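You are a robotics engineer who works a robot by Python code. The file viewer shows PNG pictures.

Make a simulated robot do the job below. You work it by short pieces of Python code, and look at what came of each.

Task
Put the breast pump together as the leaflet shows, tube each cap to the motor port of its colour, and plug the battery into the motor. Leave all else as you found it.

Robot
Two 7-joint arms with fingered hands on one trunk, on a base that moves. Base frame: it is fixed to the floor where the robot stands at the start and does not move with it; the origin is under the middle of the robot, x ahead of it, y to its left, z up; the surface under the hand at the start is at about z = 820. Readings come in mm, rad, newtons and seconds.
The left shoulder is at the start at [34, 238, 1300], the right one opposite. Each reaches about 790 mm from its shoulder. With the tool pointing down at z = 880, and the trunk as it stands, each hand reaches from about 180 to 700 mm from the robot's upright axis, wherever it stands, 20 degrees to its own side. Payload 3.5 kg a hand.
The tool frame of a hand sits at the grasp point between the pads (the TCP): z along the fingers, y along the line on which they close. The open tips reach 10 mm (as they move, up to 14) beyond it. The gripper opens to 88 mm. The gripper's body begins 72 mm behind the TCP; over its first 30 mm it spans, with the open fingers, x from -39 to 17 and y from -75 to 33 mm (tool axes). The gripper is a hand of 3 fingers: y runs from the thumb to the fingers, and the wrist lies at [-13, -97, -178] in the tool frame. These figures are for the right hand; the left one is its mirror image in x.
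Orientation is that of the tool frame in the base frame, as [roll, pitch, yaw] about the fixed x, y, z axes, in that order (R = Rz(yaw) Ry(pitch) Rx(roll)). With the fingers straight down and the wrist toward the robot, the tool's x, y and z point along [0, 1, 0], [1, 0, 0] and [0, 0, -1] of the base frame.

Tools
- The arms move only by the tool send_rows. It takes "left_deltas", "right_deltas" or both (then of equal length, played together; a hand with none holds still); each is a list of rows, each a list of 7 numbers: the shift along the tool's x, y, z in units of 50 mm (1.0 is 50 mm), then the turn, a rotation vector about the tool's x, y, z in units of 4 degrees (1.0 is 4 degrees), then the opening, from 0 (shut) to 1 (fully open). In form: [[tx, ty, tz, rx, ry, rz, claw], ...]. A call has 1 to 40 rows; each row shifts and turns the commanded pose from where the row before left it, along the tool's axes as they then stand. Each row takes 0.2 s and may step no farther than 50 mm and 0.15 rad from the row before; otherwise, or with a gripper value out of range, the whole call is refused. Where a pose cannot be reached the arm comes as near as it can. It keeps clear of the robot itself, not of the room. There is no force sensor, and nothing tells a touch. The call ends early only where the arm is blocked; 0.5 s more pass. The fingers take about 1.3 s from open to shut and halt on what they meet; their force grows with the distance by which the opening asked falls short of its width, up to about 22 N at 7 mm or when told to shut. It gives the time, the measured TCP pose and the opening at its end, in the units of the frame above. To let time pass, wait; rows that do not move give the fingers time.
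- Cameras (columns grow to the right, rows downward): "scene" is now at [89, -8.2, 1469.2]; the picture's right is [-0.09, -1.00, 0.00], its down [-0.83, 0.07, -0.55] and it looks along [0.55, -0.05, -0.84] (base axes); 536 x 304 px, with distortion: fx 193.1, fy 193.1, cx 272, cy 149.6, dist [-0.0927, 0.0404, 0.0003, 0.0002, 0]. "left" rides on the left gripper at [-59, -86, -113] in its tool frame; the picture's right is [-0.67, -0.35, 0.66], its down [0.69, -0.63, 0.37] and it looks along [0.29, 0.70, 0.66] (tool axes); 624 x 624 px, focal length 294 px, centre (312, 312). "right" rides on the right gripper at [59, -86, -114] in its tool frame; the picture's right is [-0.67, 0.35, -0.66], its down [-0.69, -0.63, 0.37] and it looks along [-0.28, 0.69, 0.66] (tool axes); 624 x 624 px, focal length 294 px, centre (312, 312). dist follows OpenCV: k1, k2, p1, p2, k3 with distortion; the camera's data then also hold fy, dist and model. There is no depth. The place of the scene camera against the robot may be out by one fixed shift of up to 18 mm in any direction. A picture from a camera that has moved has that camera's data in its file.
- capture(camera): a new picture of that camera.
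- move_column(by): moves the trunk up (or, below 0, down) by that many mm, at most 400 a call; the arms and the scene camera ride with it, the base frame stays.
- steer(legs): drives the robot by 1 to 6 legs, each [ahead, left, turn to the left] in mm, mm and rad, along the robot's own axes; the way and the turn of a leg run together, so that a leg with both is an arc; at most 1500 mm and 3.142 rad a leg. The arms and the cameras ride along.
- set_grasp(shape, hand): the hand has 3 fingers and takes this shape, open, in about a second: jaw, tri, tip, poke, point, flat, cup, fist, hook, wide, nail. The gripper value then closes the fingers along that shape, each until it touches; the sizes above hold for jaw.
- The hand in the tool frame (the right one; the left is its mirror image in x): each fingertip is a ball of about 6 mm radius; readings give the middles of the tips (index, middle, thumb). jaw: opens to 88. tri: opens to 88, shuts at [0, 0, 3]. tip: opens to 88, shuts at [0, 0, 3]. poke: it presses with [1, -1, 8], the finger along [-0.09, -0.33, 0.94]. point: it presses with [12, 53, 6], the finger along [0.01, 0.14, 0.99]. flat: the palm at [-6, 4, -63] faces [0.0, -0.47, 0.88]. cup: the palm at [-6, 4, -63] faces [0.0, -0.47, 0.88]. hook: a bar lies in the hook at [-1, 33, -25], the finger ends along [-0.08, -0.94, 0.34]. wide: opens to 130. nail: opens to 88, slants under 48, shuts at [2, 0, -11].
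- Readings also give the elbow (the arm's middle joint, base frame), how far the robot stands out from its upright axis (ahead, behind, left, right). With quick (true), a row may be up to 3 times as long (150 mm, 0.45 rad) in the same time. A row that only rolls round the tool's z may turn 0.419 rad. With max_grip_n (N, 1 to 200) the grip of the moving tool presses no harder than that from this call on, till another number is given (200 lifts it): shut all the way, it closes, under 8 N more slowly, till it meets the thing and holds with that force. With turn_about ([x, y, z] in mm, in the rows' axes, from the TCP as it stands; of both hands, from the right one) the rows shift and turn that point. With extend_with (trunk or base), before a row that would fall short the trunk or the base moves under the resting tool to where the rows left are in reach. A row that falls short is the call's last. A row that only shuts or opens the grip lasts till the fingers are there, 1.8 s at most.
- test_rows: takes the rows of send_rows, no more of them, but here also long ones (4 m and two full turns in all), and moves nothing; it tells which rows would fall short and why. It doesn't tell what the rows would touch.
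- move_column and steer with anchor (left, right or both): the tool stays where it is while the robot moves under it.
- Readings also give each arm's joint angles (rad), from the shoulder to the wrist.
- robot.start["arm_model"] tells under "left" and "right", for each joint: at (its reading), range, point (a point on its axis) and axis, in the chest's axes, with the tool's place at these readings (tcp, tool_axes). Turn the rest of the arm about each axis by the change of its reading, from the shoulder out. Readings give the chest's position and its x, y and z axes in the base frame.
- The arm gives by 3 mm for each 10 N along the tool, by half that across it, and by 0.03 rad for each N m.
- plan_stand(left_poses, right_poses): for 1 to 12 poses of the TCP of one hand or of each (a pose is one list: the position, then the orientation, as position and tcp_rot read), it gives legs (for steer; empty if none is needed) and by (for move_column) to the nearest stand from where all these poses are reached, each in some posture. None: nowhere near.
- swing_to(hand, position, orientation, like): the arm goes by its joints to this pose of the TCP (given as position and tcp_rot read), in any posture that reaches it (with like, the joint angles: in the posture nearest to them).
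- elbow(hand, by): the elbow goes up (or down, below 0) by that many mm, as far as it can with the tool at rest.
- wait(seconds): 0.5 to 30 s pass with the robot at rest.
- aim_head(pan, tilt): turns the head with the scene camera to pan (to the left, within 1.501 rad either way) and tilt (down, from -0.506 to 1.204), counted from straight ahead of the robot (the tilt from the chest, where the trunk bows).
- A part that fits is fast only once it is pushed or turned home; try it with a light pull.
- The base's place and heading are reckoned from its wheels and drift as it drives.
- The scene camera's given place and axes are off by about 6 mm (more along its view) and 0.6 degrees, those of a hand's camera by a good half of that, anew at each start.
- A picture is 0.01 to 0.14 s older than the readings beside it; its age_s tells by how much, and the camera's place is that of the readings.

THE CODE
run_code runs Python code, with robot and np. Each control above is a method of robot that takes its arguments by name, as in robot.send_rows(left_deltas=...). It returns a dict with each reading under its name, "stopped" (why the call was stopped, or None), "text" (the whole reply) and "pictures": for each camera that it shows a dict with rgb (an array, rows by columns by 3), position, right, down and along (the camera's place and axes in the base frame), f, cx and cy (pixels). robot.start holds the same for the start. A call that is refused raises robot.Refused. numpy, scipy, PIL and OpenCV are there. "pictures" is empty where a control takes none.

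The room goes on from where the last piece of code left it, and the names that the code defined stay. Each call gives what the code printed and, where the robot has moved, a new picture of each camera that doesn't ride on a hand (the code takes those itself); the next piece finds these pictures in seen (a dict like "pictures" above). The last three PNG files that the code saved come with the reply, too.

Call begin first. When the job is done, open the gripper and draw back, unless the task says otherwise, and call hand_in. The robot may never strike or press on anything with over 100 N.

Request:
begin()

```text
The code runs in /workdir/runs/start0.
clock: 0.0
left_position: [569.6, 37.0, 1094.8]
left_tcp_rot: [-3.141, 0.0, 1.573]
left_width: 87.6
left_shape: jaw
left_fingertips: [[-5.0, 49.2, 2.1], [8.9, 49.9, 3.5], [0.3, -50.1, 0.4]]
left_joint angles: [1.009, 0.229, -0.531, 1.466, 0.976, -2.025, 1.44]
left_elbow: [295.4, 242.2, 1154.1]
right_position: [391.4, -267.0, 1081.9]
right_tcp_rot: [-3.139, 0.0, 1.572]
right_width: 87.4
right_shape: jaw
right_fingertips: [[6.2, 48.7, 2.2], [-8.9, 49.8, 2.6], [0.0, -50.4, 1.0]]
right_joint angles: [0.319, 0.222, 0.161, 2.381, 1.438, -2.752, 1.312]
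right_elbow: [140.3, -302.2, 1021.8]
trunk travel left (down, up): [-366.0, 89.0]
robot x, y, heading: [1.9, 0.9, -0.003]
stands out: [634.0, 230.0, 313.0, 360.0]
chest position: [-19.6, -1.7, 1291.1]
chest axes: [[0.9997, 0.0, -0.0247], [0.0, 1.0, 0.0006], [0.0247, -0.0006, 0.9997]]
head pan, tilt: [-0.086, 0.967]
at 0 s; pictures: scene
```

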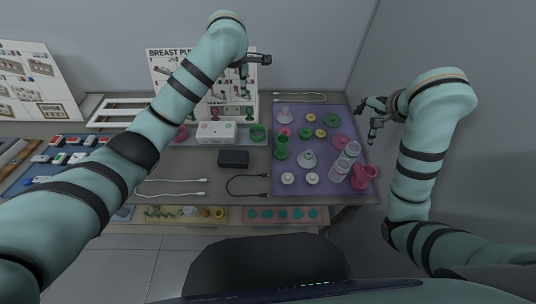

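```python
from PIL import Image
import cv2, json
print(robot.start.keys())
print(robot.start['arm_model'])
def save(p,name,scale=1):
    im=Image.fromarray(p['rgb'])
    if scale!=1: im=im.resize((int(im.width*scale),int(im.height*scale)),Image.LANCZOS)
    im.save(name)
for c in ['left','right','scene']:
    r=robot.capture(camera=c)
    p=r['pictures'][c]
    print({k:v for k,v in p.items() if k!='rgb'})
    save(p,c+'.png',3 if c=='scene' else 1.5)
print(r.keys()); print(r['text'])
```

```text
dict_keys(['stopped', 'text', 'clock', 'left_position', 'left_tcp_rot', 'left_width', 'left_shape', 'left_fingertips', 'left_joint angles', 'left_elbow', 'right_position', 'right_tcp_rot', 'right_width', 'right_shape', 'right_fingertips', 'right_joint angles', 'right_elbow', 'trunk travel left (down, up)', 'robot x, y, heading', 'stands out', 'chest position', 'chest axes', 'head pan, tilt', 'pictures', 'arm_model'])
{'left': {'at': [1.00897, 0.22794, -0.53023, 1.46555, 0.97616, -2.02493, 1.4399], 'range': [[-1.15192, 2.96706], [-0.40143, 2.56563], [-2.56563, 2.56563], [0.03491, 2.51327], [-2.86234, 2.86234], [-2.86234, 2.86234], [-3.00197, 3.00197]], 'point': [[37.1, 173.8, 1.0], [53.9, 238.4, 9.9], [130.3, 246.4, -37.7], [320.8, 244.6, -132.4], [390.8, 186.2, -102.6], [490.7, 52.0, -3.5], [525.0, 52.0, -46.5]], 'axis': [[0.0006, -0.9555, -0.2949], [0.5309, -0.2496, 0.8098], [-0.8453, -0.088, 0.527], [-0.3206, -0.7056, -0.6319], [-0.5139, 0.69, -0.5097], [-0.9833, -0.113, -0.1428], [-0.6224, 0.0005, 0.7827]], 'slides': [False, False, False, False, False, False, False], 'tcp': [592.2, 39.2, -178.7], 'tool_axes': [[0.0001, 1.0, -0.0006], [0.9997, 0.0, 0.026], [0.026, -0.0006, -0.9997]]}, 'right': {'at': [0.31922, 0.22253, 0.1597, 2.38011, 1.43763, -2.75221, 1.31284], 'range': [[-1.15192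, 2.96706], [-0.40143, 2.56563], [-2.56563, 2.56563], [0.03491, 2.51327], [-2.86234, 2.86234], [-2.86234, 2.86234], [-3.00197, 3.00197]], 'point': [[37.1, -172.2, 1.3], [43.3, -239.3, 2.3], [71.8, -258.0, -81.4], [165.3, -303.3, -267.1], [229.8, -299.0, -196.1], [311.6, -278.5, -21.0], [345.8, -278.5, -64.1]], 'axis': [[-0.0007, -0.9552, 0.2961], [-0.9488, -0.0929, -0.3018], [0.3149, -0.2063, -0.9264], [-0.1274, -0.9764, 0.1742], [0.421, 0.1058, 0.9009], [0.9667, -0.2209, 0.1293], [0.622, -0.0006, -0.783]], 'slides': [False, False, False, False, False, False, False], 'tcp': [413.0, -265.9, -196.3], 'tool_axes': [[0.0001, 1.0, -0.0007], [0.9997, 0.0, 0.0255], [0.0255, -0.0007, -0.9997]]}}
{'position': array([ 484.8,  -20.6, 1208.6]), 'right': array([-0.3487, -0.6697, -0.6557]), 'down': array([-0.63  ,  0.6855, -0.365 ]), 'along': array([ 0.694 ,  0.2858, -0.6609]), 'f': 294.2, 'cx': 312.0, 'cy': 312.0, 'age_s': 0.015}
{'position': array([ 304.7, -208.3, 1196.1]), 'right': array([ 0.3503, -0.671 ,  0.6535]), 'down': array([-0.6305, -0.6849, -0.3653]), 'along': array([ 0.6926, -0.2841, -0.663 ]), 'f': 294.2, 'cx': 312.0, 'cy': 312.0, 'age_s': 0.033}
{'position': array([  89. ,   -8.2, 1469.2]), 'right': array([-0.0862, -0.9963,  0.0015]), 'down': array([-0.8337,  0.0713, -0.5476]), 'along': array([ 0.5454, -0.0485, -0.8368]), 'f': 193.1, 'cx': 272.0, 'cy': 149.6, 'fy': 193.1, 'dist': array([-0.0927,  0.0404,  0.0003,  0.0002,  0.    ]), 'model': 'radial', 'age_s': 0.04}
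dict_keys(['stopped', 'text', 'taken', 'pictures'])
taken
at 0 s; pictures: left.png, right.png, scene.png
```

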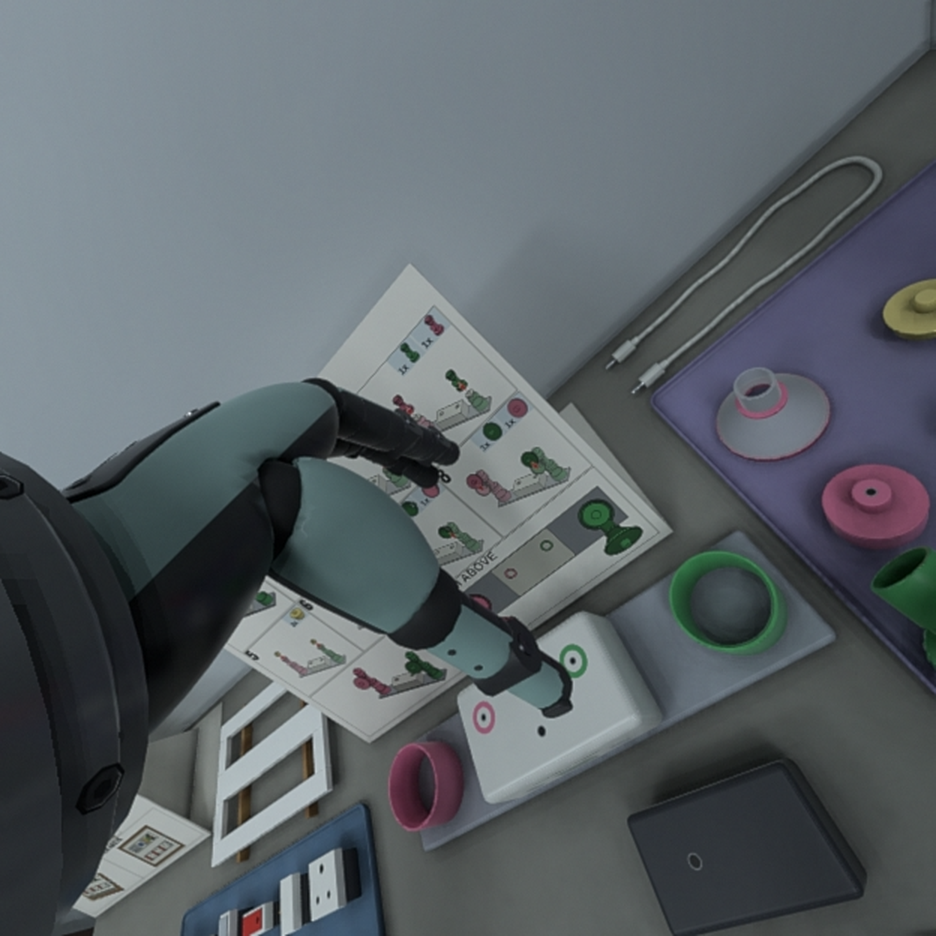

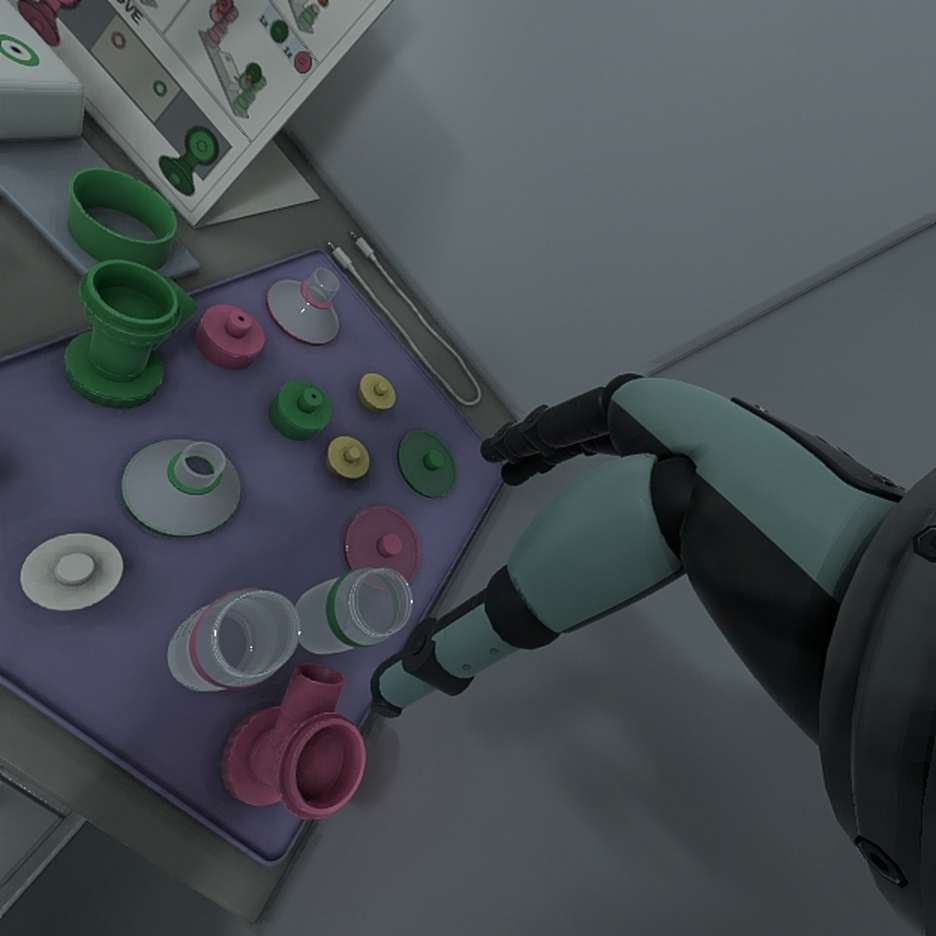

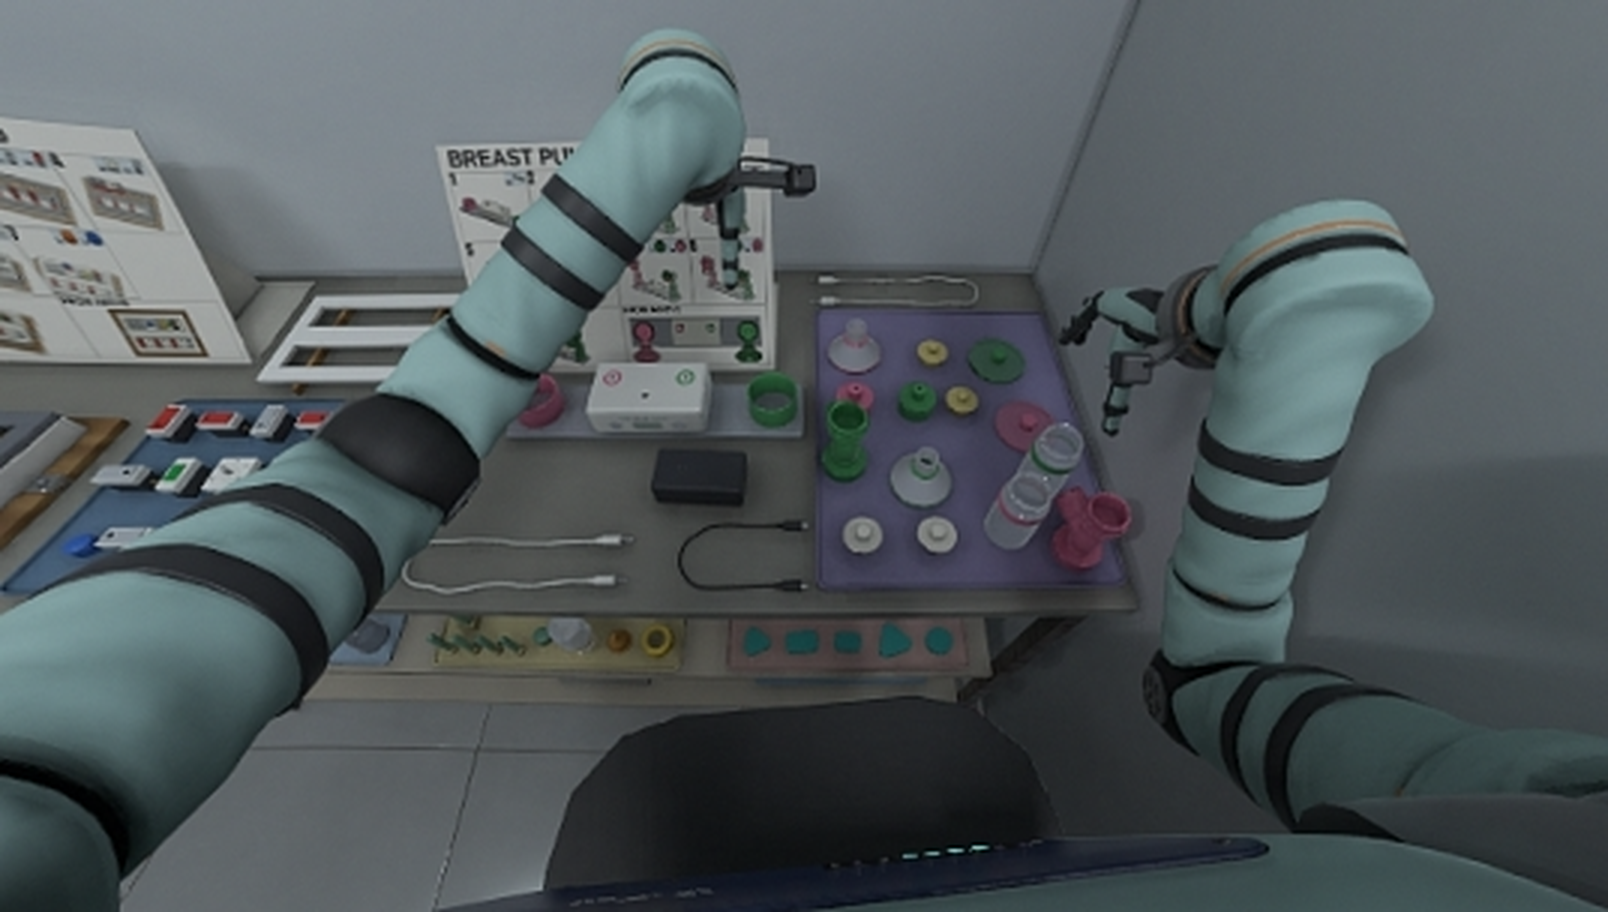

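```python
from scipy.spatial.transform import Rotation as Rot
import time
np.set_printoptions(precision=2,suppress=True,linewidth=150)
S={'last':robot.start}
def upd(r):
    if 'left_position' in r: S['last']=r
    return r
def pose(h):
    r=S['last']; return np.array(r[h+'_position'],float), Rot.from_euler('xyz',r[h+'_tcp_rot']).as_matrix()
def ray(p,u,v):
    x=(u-p['cx'])/p['f']; y=(v-p['cy'])/p.get('fy',p['f'])
    if 'dist' in p:
        K=np.array([[p['f'],0,p['cx']],[0,p.get('fy',p['f']),p['cy']],[0,0,1]])
        x,y=cv2.undistortPoints(np.array([[[u,v]]],float),K,np.array(p['dist']))[0,0]
    d=np.array(p['right'])*x+np.array(p['down'])*y+np.array(p['along'])
    return np.array(p['position'],float), d/np.linalg.norm(d)
def onz(p,u,v,z):
    o,d=ray(p,u,v); return o+d*(z-o[2])/d[2]
def proj(p,X):
    X=np.atleast_2d(np.array(X,float))-np.array(p['position'])
    z=X@np.array(p['along']); x=X@np.array(p['right'])/z; y=X@np.array(p['down'])/z
    if 'dist' in p:
        k1,k2,p1,p2,k3=p['dist']; r2=x*x+y*y; s=1+k1*r2+k2*r2*r2+k3*r2**3
        x,y=x*s+2*p1*x*y+p2*(r2+2*x*x), y*s+p1*(r2+2*y*y)+2*p2*x*y
    return np.stack([p['cx']+p['f']*x,p['cy']+p.get('fy',p['f'])*y],1)
def tri(obs):
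    A=np.zeros((3,3));b=np.zeros(3);L=[]
    for p,u,v in obs:
        o,d=ray(p,u,v);M=np.eye(3)-np.outer(d,d);A+=M;b+=M@o;L.append((o,M))
    X=np.linalg.solve(A,b); return X,np.array([np.linalg.norm(M@(X-o)) for o,M in L])
P={}
def cap(c,name=None):
    p=robot.capture(camera=c)['pictures'][c]
    if name: P[name]=p
    return p
L0=cap('left','L0');R0=cap('right','R0');S0=cap('scene','S0')
for n,(l,r,s) in {'greenport':((573,660),(16,50),(686,377)),'pinkcaptop':((871,491),(241,318),(855,386)),'leafBR':((673,531),(197,222),(775,368)),'plugtip':((634,391),(331,245),(816,301))}.items():
    print(n,tri([(L0,l[0]/1.5,l[1]/1.5),(R0,r[0]/1.5,r[1]/1.5)]),tri([(L0,l[0]/1.5,l[1]/1.5),(R0,r[0]/1.5,r[1]/1.5),(S0,s[0]/3,s[1]/3)]))
print('leafTR',tri([(L0,410/1.5,264/1.5),(S0,768/3,139/3)]))
for n,(u,v) in {'tableFR':(1137,607),'tableBR':(1032,273),'matFL':(820,587),'matFR':(1125,585),'matBL':(818,312),'bat':(700,480),'tube':(630,540)}.items():
    print(n,onz(S0,u/3,v/3,820))
```

```text
greenport (array([594.82, 118.8 , 889.07]), array([0.45, 0.45])) (array([594.59, 118.64, 888.9 ]), array([0.6 , 0.51, 0.62]))
pinkcaptop (array([576.27, -98.06, 868.6 ]), array([0.46, 0.46])) (array([575.06, -99.9 , 870.24]), array([2.55, 0.99, 3.44]))
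leafBR (array([647.04,   4.43, 838.76]), array([2., 2.])) (array([645.96,   3.49, 838.45]), array([2.33, 2.46, 2.57]))
plugtip (array([791.48, -60.82, 826.57]), array([2.11, 2.11])) (array([784.89, -64.16, 832.35]), array([5.32, 1.  , 5.25]))
leafTR (array([ 820.44,   -6.2 , 1078.52]), array([4.53, 4.53]))
tableFR [ 260.38 -400.17  820.  ]
tableBR [ 839.7  -446.06  820.  ]
matFL [320.3  -33.89 820.  ]
matFR [ 287.85 -395.56  820.  ]
matBL [771.49 -71.46 820.  ]
bat [476.75 108.4  820.  ]
tube [398.45 192.98 820.  ]
at 0 s; pictures: none, as the robot has not moved
```

```python
from scipy.spatial.transform import Slerp
DOWN=np.array([[0,1,0],[1,0,0],[0,0,-1.]]).T
def Rz(d): return Rot.from_euler('z',d,degrees=True).as_matrix()
def Ry(d): return Rot.from_euler('y',d,degrees=True).as_matrix()
def Rx(d): return Rot.from_euler('x',d,degrees=True).as_matrix()
CL={'left':1.0,'right':1.0}
def mkrows(p0,R0,p1,R1,claw,step=40,rstep=7,n=None):
    p0=np.array(p0,float);p1=np.array(p1,float)
    rv=Rot.from_matrix(R0.T@R1).as_rotvec()
    if n is None: n=max(1,int(np.ceil(np.linalg.norm(p1-p0)/step)),int(np.ceil(np.degrees(np.linalg.norm(rv))/rstep)))
    rows=[];R=R0.copy();dR=Rot.from_rotvec(rv/n).as_matrix()
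    for i in range(n):
        t=R.T@(p1-p0)/n
        rows.append([float(x) for x in list(t/50)+list(np.degrees(rv/n)/4)+[claw]])
        R=R@dR
    return rows
def st(h,r=None):
    r=r or S['last']
    print(h,np.round(r[h+'_position'],1),np.round(np.degrees(r[h+'_tcp_rot']),1),'w',r[h+'_width'],'stop:',r['stopped'],'t',r['clock'])
def send(h,rows,**kw):
    for i in range(0,len(rows),40):
        r=upd(robot.send_rows(**{h+'_deltas':rows[i:i+40]},**kw))
        if r['stopped']: break
    return r
def go(h,p=None,R=None,claw=None,step=40,rstep=7,q=False,**kw):
    p0,R0=pose(h)
    if p is None:p=p0
    if R is None:R=R0
    if claw is not None: CL[h]=claw
    r=send(h,mkrows(p0,R0,p,R,CL[h],step,rstep),**kw)
    p1,R1=pose(h)
    if not q or r['stopped']:
        st(h);print('   err',np.round(p1-np.array(p),1),round(float(np.degrees(Rot.from_matrix(R.T@R1).magnitude())),2))
    return r
def test(h,wps):
    p0,R0=pose(h);rows=[]
    for p,R in wps:
        rows+=mkrows(p0,R0,p,R,CL[h],step=100,rstep=20);p0,R0=p,R
    r=robot.test_rows(**{h+'_deltas':rows}); print(r['text']); return r
r=go('left',[430,330,1090],Rz(10)@DOWN)
print(r['text'])
save(cap('left','L1'),'left.png',1.5)
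upd(robot.aim_head(pan=0.25,tilt=0.75))
p=cap('scene','S1');save(p,'scene.png',3)
```

```text
left [ 431.6  333.2 1091.9] [179.9  -0.2  99.8] w 87.6 stop: None t 2.9
   err [1.6 3.2 1.9] 0.3
clock: 2.9
left_position: [431.6, 333.2, 1091.9]
left_tcp_rot: [3.139, -0.003, 1.742]
left_width: 87.6
left_shape: jaw
left_fingertips: [[-5.0, 49.2, 2.1], [8.9, 49.9, 3.5], [0.3, -50.1, 0.4]]
left_joint angles: [0.337, 0.745, 0.04, 2.185, 1.379, -2.234, 1.374]
left_elbow: [134.9, 438.3, 1092.0]
right_position: [389.8, -265.8, 1082.8]
right_tcp_rot: [-3.139, 0.0, 1.572]
right_width: 87.4
right_shape: jaw
right_fingertips: [[6.2, 48.7, 2.2], [-8.9, 49.8, 2.6], [0.0, -50.4, 1.0]]
right_joint angles: [0.321, 0.223, 0.159, 2.377, 1.44, -2.754, 1.316]
right_elbow: [138.8, -307.6, 1018.6]
left joints allow a turn about the tool's z of: [2.269, -0.524]
trunk travel left (down, up): [-366.0, 89.0]
robot x, y, heading: [1.9, 0.9, -0.003]
stands out: [494.0, 230.0, 514.0, 359.0]
chest position: [-21.7, 0.9, 1290.9]
chest axes: [[0.9997, 0.0001, -0.0237], [-0.0001, 1.0, -0.0006], [0.0237, 0.0006, 0.9997]]
head pan, tilt: [-0.086, 0.967]
at 4 s; pictures: scene, left.png, scene.png
```

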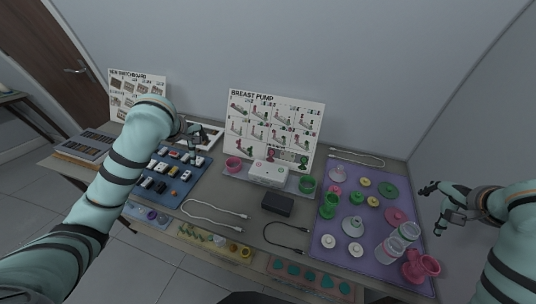

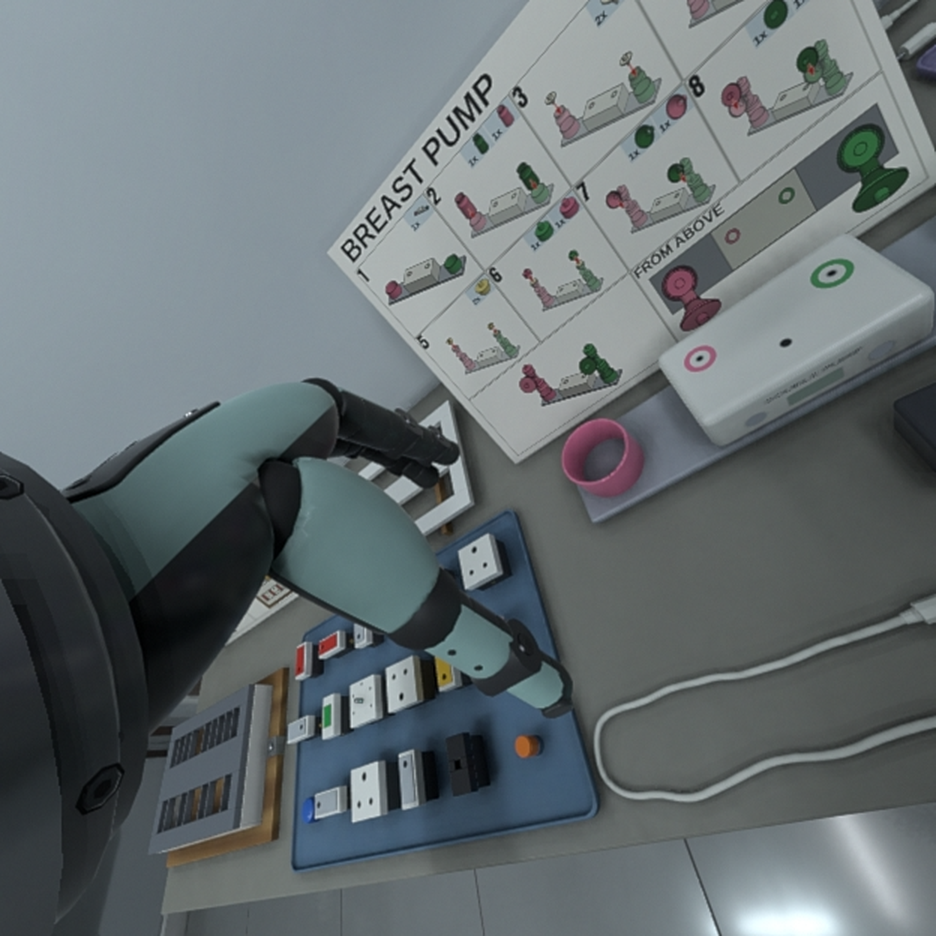

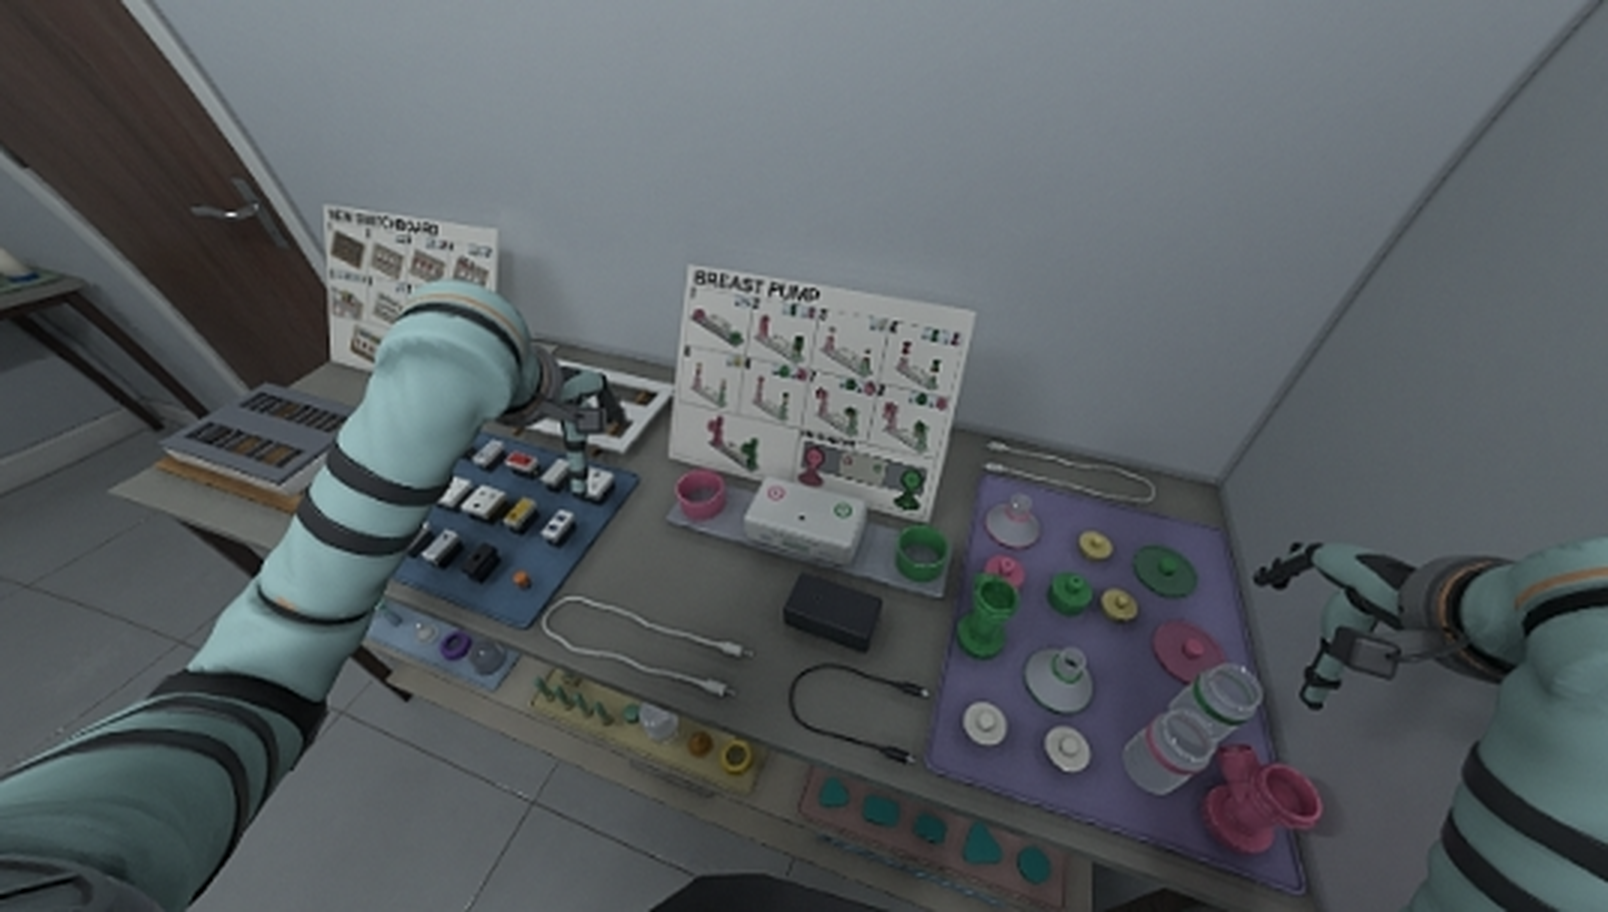

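```python
L1=P['L1'];S1=P['S1']
TL=tri([(L1,328/1.5,252/1.5),(S1,688/3,264/3),(S0,437/3,146/3)]);BL=tri([(L1,517/1.5,462/1.5),(S1,668/3,459/3),(L0,371/1.5,742/1.5)])
BR=tri([(L0,673/1.5,531/1.5),(R0,197/1.5,222/1.5),(S1,931/3,526/3)]);TR=tri([(L0,410/1.5,264/1.5),(S1,976/3,311/3),(S0,768/3,139/3)])
print(TL,BL,BR,TR)
def rect(p,O,U,V,w,h,s):
    uu,vv=np.meshgrid(np.arange(int(w*s))/s,np.arange(int(h*s))/s)
    X=np.array(O)+uu.reshape(-1,1)*np.array(U)+vv.reshape(-1,1)*np.array(V)
    q=proj(p,X).astype(np.float32)
    return cv2.remap(p['rgb'],q[:,0].reshape(uu.shape),q[:,1].reshape(uu.shape),cv2.INTER_CUBIC)
go('left',[590,330,1060],Rz(0)@DOWN)
p=cap('left','L2');save(p,'left.png',1.5)
U=BR[0]-BL[0];W=np.linalg.norm(U);U/=W;V=BL[0]-TL[0];H=np.linalg.norm(V);V/=H
Image.fromarray(rect(p,TL[0],U,V,W,H,4)).save('leaf.png')
```

```text
(array([ 853.76,  421.33, 1079.95]), array([1.21, 1.67, 2.65])) (array([680.93, 423.74, 823.67]), array([2.23, 2.54, 0.33])) (array([641.  ,   0.44, 839.95]), array([6.28, 4.85, 9.93])) (array([ 793.45,   -9.  , 1091.37]), array([6.68, 4.21, 3.48]))
left [ 587.3  329.5 1059.5] [-179.8    0.3   90. ] w 87.6 stop: None t 5.6
   err [-2.7 -0.5 -0.5] 0.35
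at 6 s; pictures: scene, left.png, leaf.png
```

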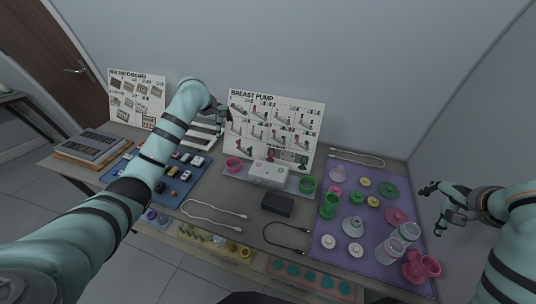

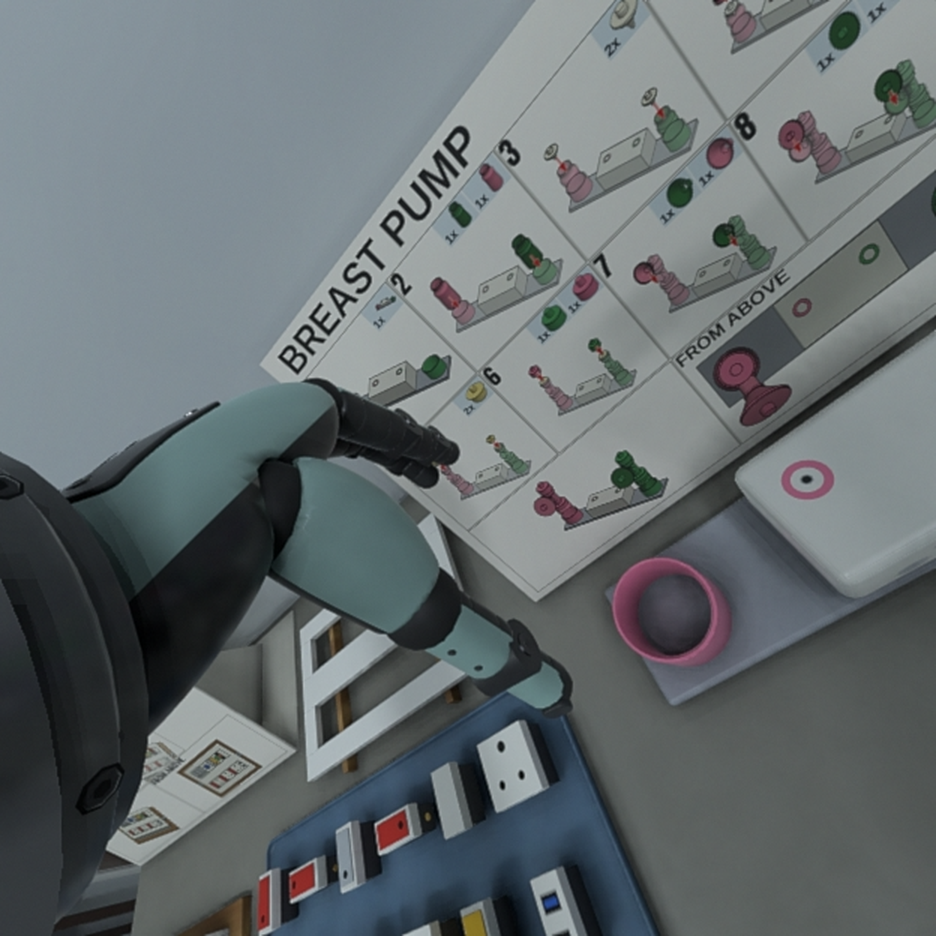

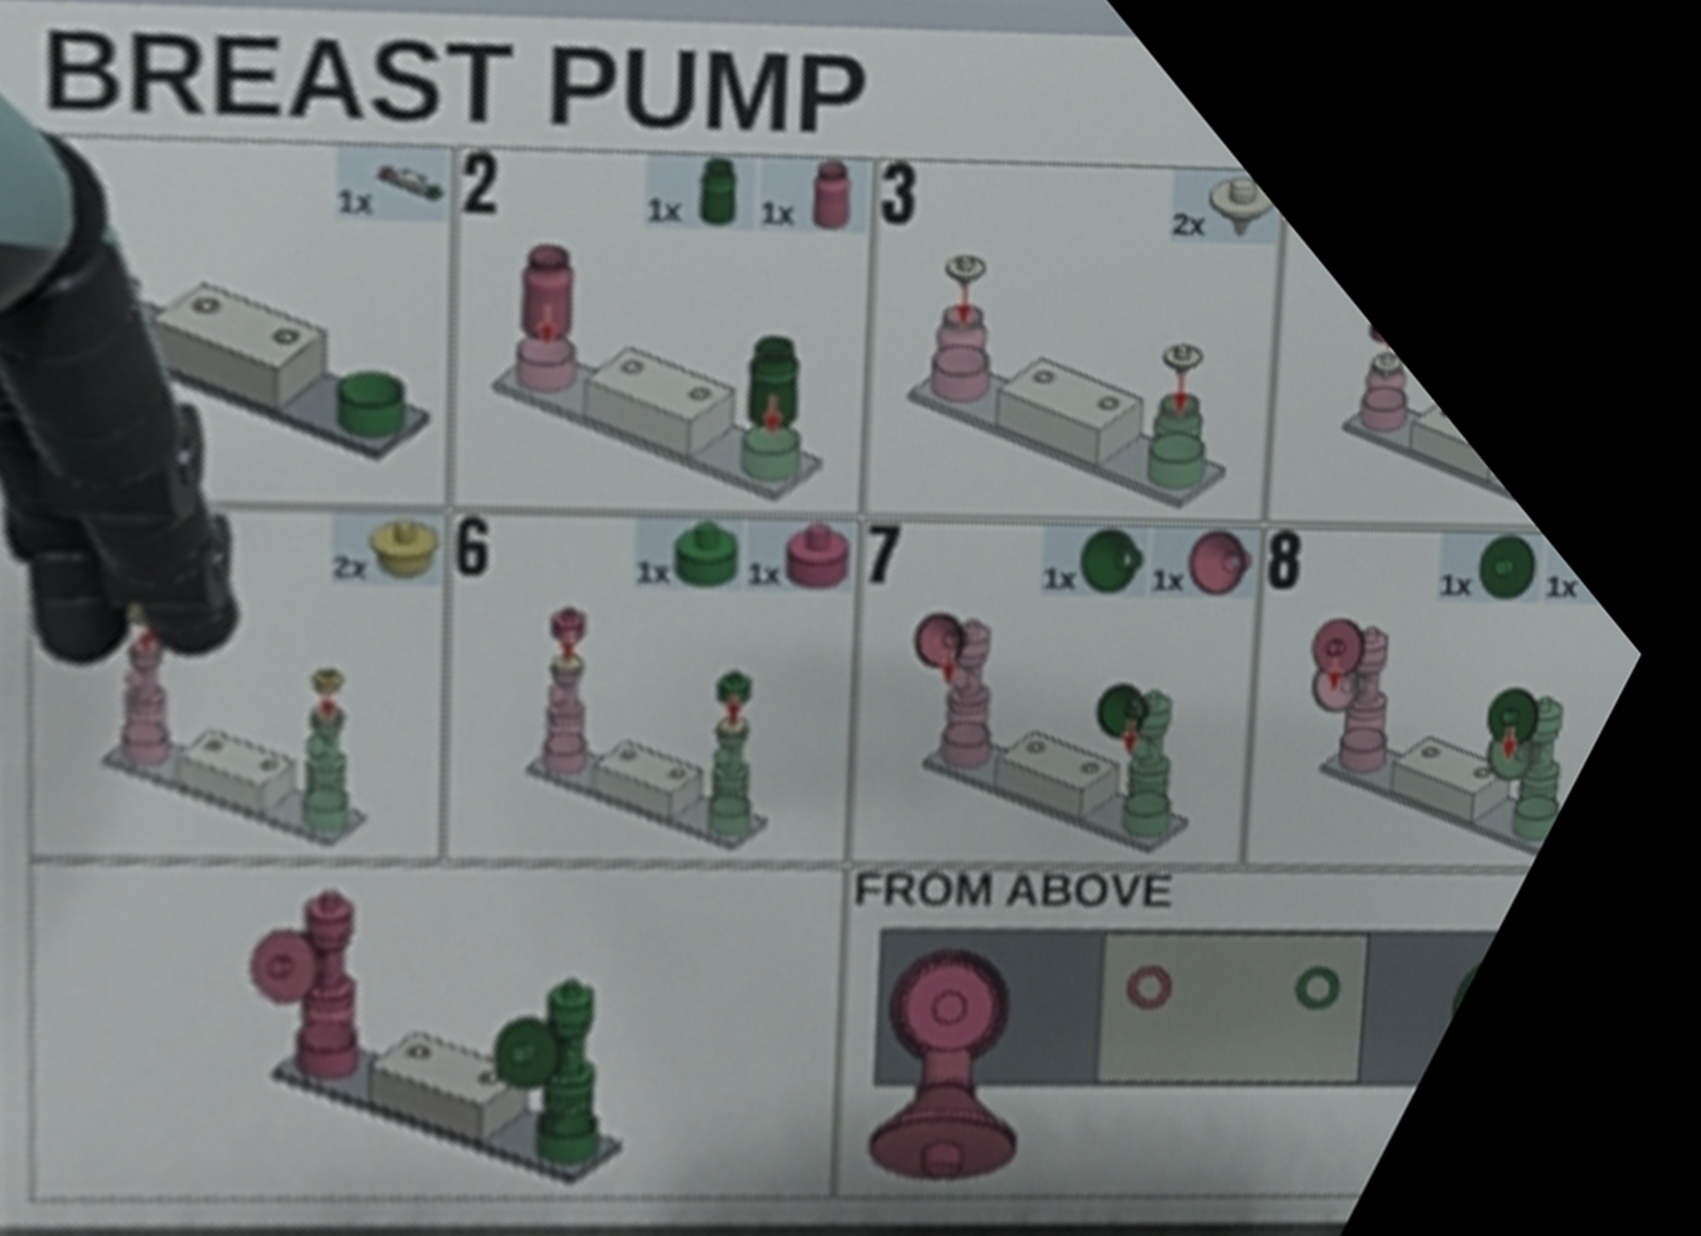

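```python
go('left',[600,170,1060],Rz(0)@DOWN)
p=cap('left','L3');save(p,'left.png',1.5)
Image.fromarray(rect(p,TL[0]+U*180,U,V,W-160,H,5)).save('leaf.png')
```

```text
left [ 600.7  170.1 1060.3] [179.6   0.1  90.1] w 87.6 stop: None t 7.7
   err [0.7 0.1 0.3] 0.44
at 8 s; pictures: scene, left.png, leaf.png
```

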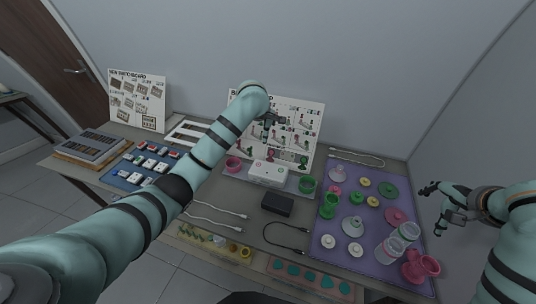

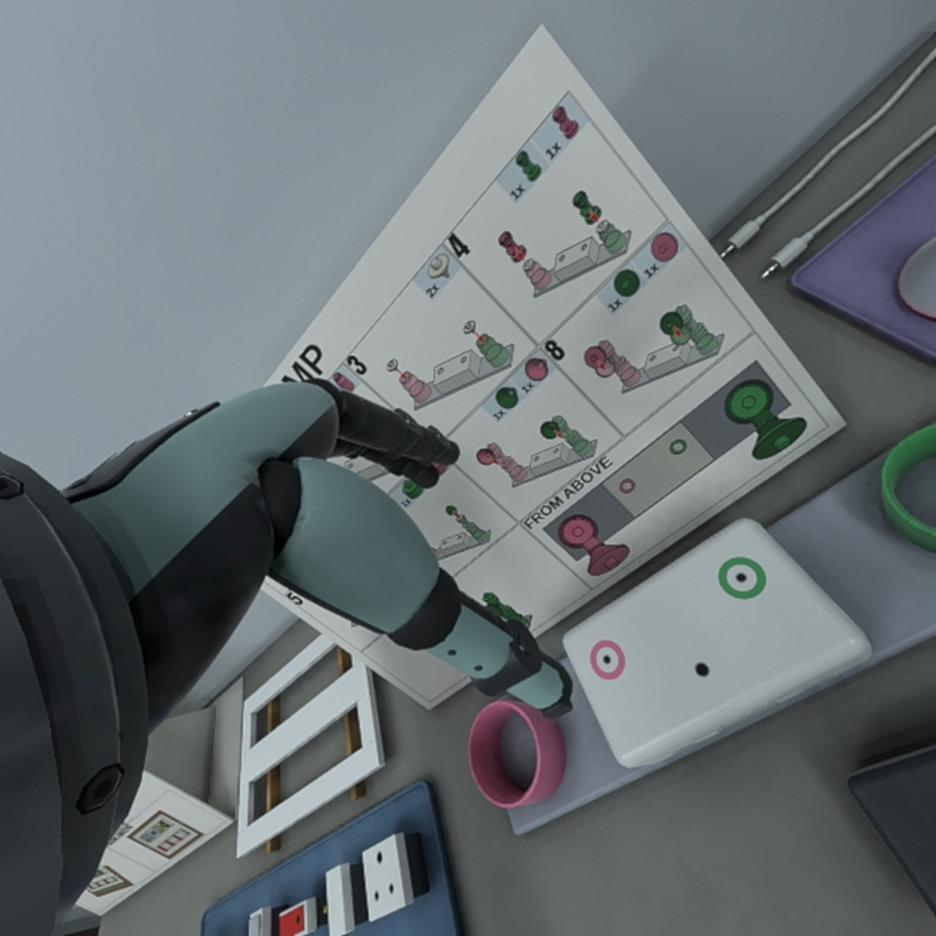

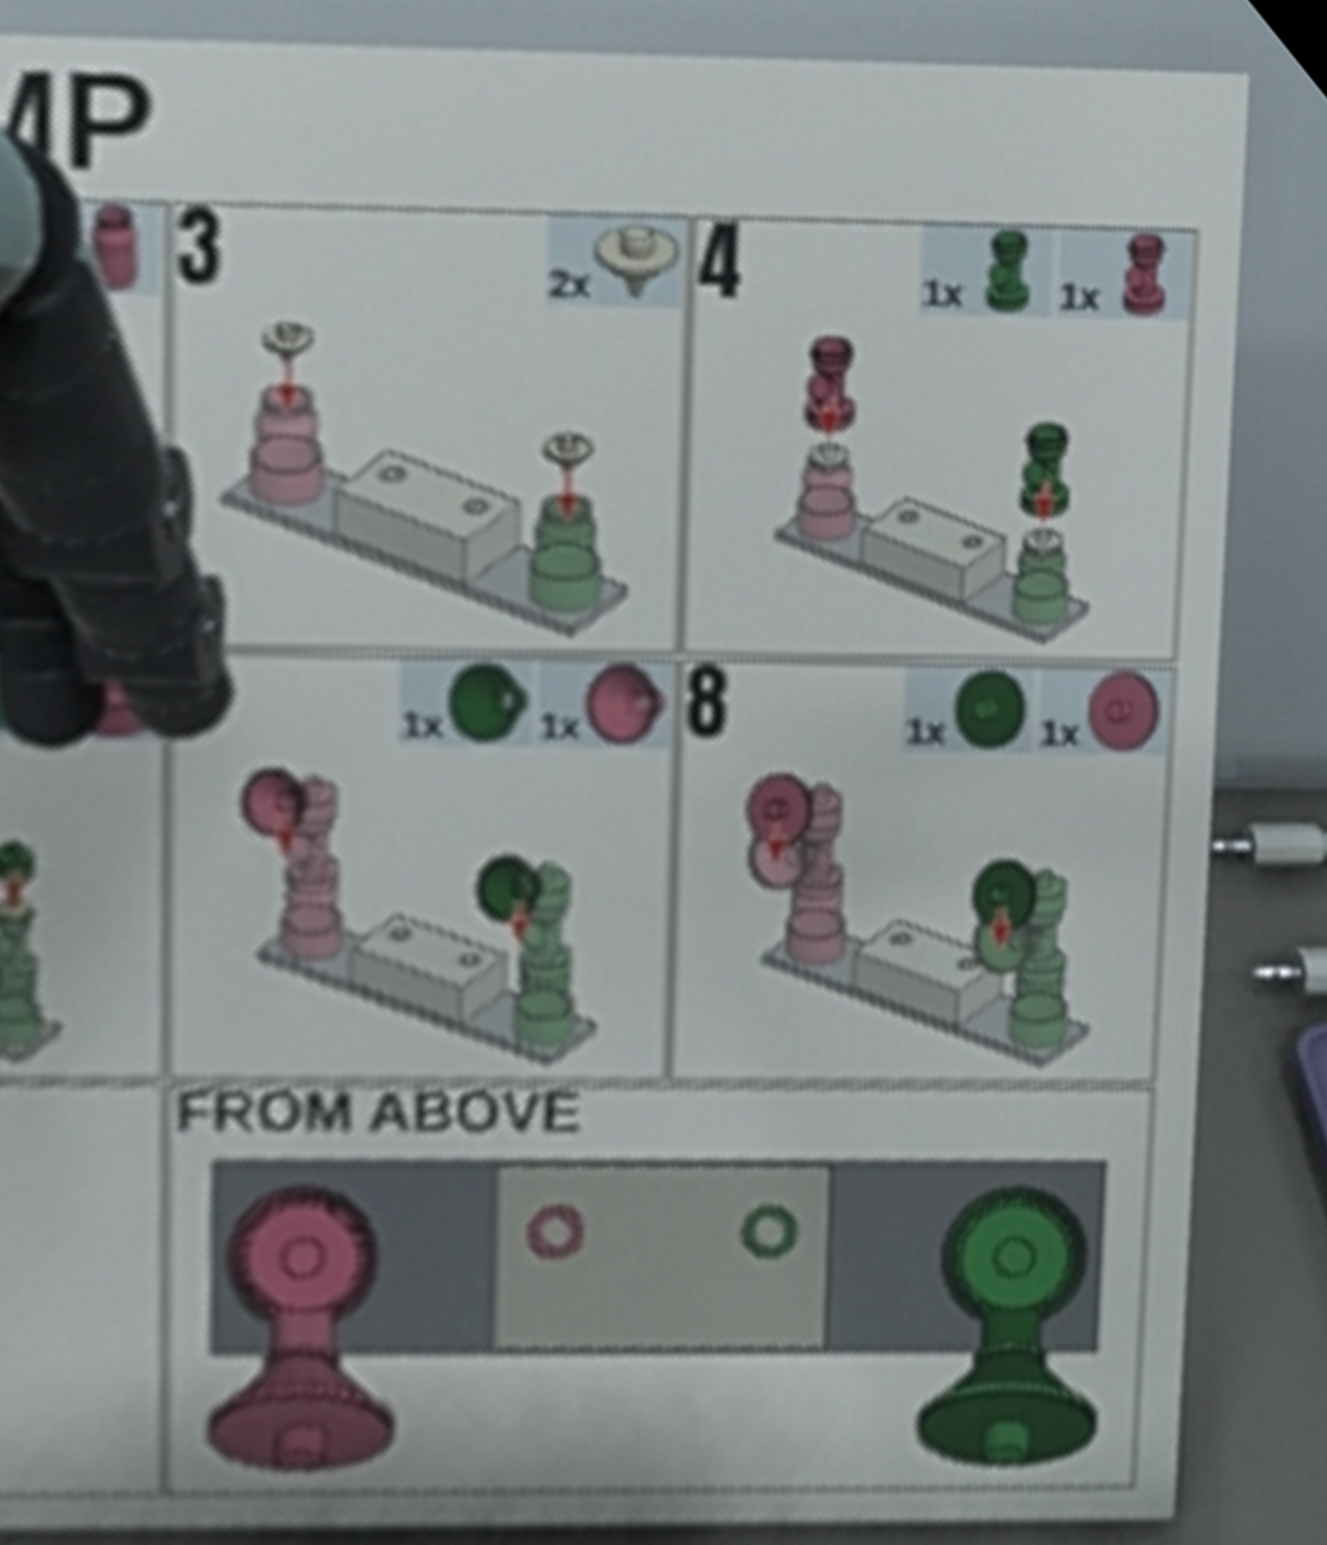

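```python
import datetime; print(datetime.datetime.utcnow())
POS={}
def shot(h,name):
    p=cap(h,name); p['tcp']=pose(h); p['hand']=h; return p
def camtool(p):
    t,R=p['tcp']; Rc=np.array([p['right'],p['down'],p['along']]).T
    return R.T@(np.array(p['position'])-t), R.T@Rc
p=shot('left','cl0');print(camtool(p))
views=[([520,260,1030],Rz(0)@DOWN),([480,250,1000],Rz(-30)@DOWN),([500,300,1020],Rz(-55)@DOWN),([520,200,1000],Rz(25)@DOWN),([540,130,1020],Rz(45)@DOWN),([530,230,1020],Ry(20)@DOWN),([470,230,1020],Ry(-25)@DOWN),([500,200,1040],Rx(-20)@DOWN),([500,260,1040],Rx(20)@DOWN)]
ims=[]
for i,(pp,RR) in enumerate(views):
    go('left',pp,RR)
    p=shot('left','cl%d'%(i+1));ims.append(p['rgb']);print(camtool(p)[0])
Image.fromarray(np.vstack([np.hstack(ims[i*3:i*3+3]) for i in range(3)])).save('m.png')
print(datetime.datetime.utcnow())
```

```text
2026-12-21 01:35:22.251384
(array([ -59.51,  -84.71, -113.79]), array([[-0.67,  0.68,  0.29],
       [-0.35, -0.63,  0.69],
       [ 0.66,  0.36,  0.66]]))
left [ 520.5  261.4 1030.7] [-179.6   -0.2   90. ] w 87.6 stop: None t 9.7
   err [0.5 1.4 0.7] 0.44
[ -58.73  -84.96 -113.48]
left [477.8 249.8 999.1] [179.5  -0.2  60.2] w 87.6 stop: None t 11.1
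   err [-2.2 -0.2 -0.9] 0.6
[ -58.48  -83.55 -115.28]
left [ 501.9  298.3 1021.9] [179.8   0.3  34.6] w 87.6 stop: None t 12.2
   err [ 1.9 -1.7  1.9] 0.56
[ -58.26  -85.36 -114.06]
left [520.9 198.9 997.9] [-179.9   -0.7  115.3] w 87.6 stop: None t 15.6
   err [ 0.9 -1.1 -2.1] 0.75
[ -58.02  -85.18 -114.17]
left [ 539.8  130.6 1019.1] [180.    0.2 134.9] w 87.6 stop: None t 16.7
   err [-0.2  0.6 -0.9] 0.19
[ -59.49  -84.36 -114.67]
left [ 530.3  233.6 1021.8] [-159.9    0.    89.8] w 87.6 stop: None t 18.8
   err [0.3 3.6 1.8] 0.18
[ -59.51  -84.37 -115.02]
left [ 468.7  227.6 1019.9] [154.9   0.   90.3] w 87.6 stop: None t 20.7
   err [-1.3 -2.4 -0.1] 0.31
[ -58.75  -85.36 -113.24]
left [ 500.2  200.4 1039.9] [180.   19.8  90. ] w 87.6 stop: None t 22.7
   err [ 0.2  0.4 -0.1] 0.18
[ -59.54  -84.34 -113.37]
left [ 500.7  259.4 1039.1] [179.9 -19.8  90.1] w 87.6 stop: None t 24.3
   err [ 0.7 -0.6 -0.9] 0.25
[ -58.24  -84.43 -112.77]
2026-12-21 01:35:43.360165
at 24 s; pictures: scene, m.png
```

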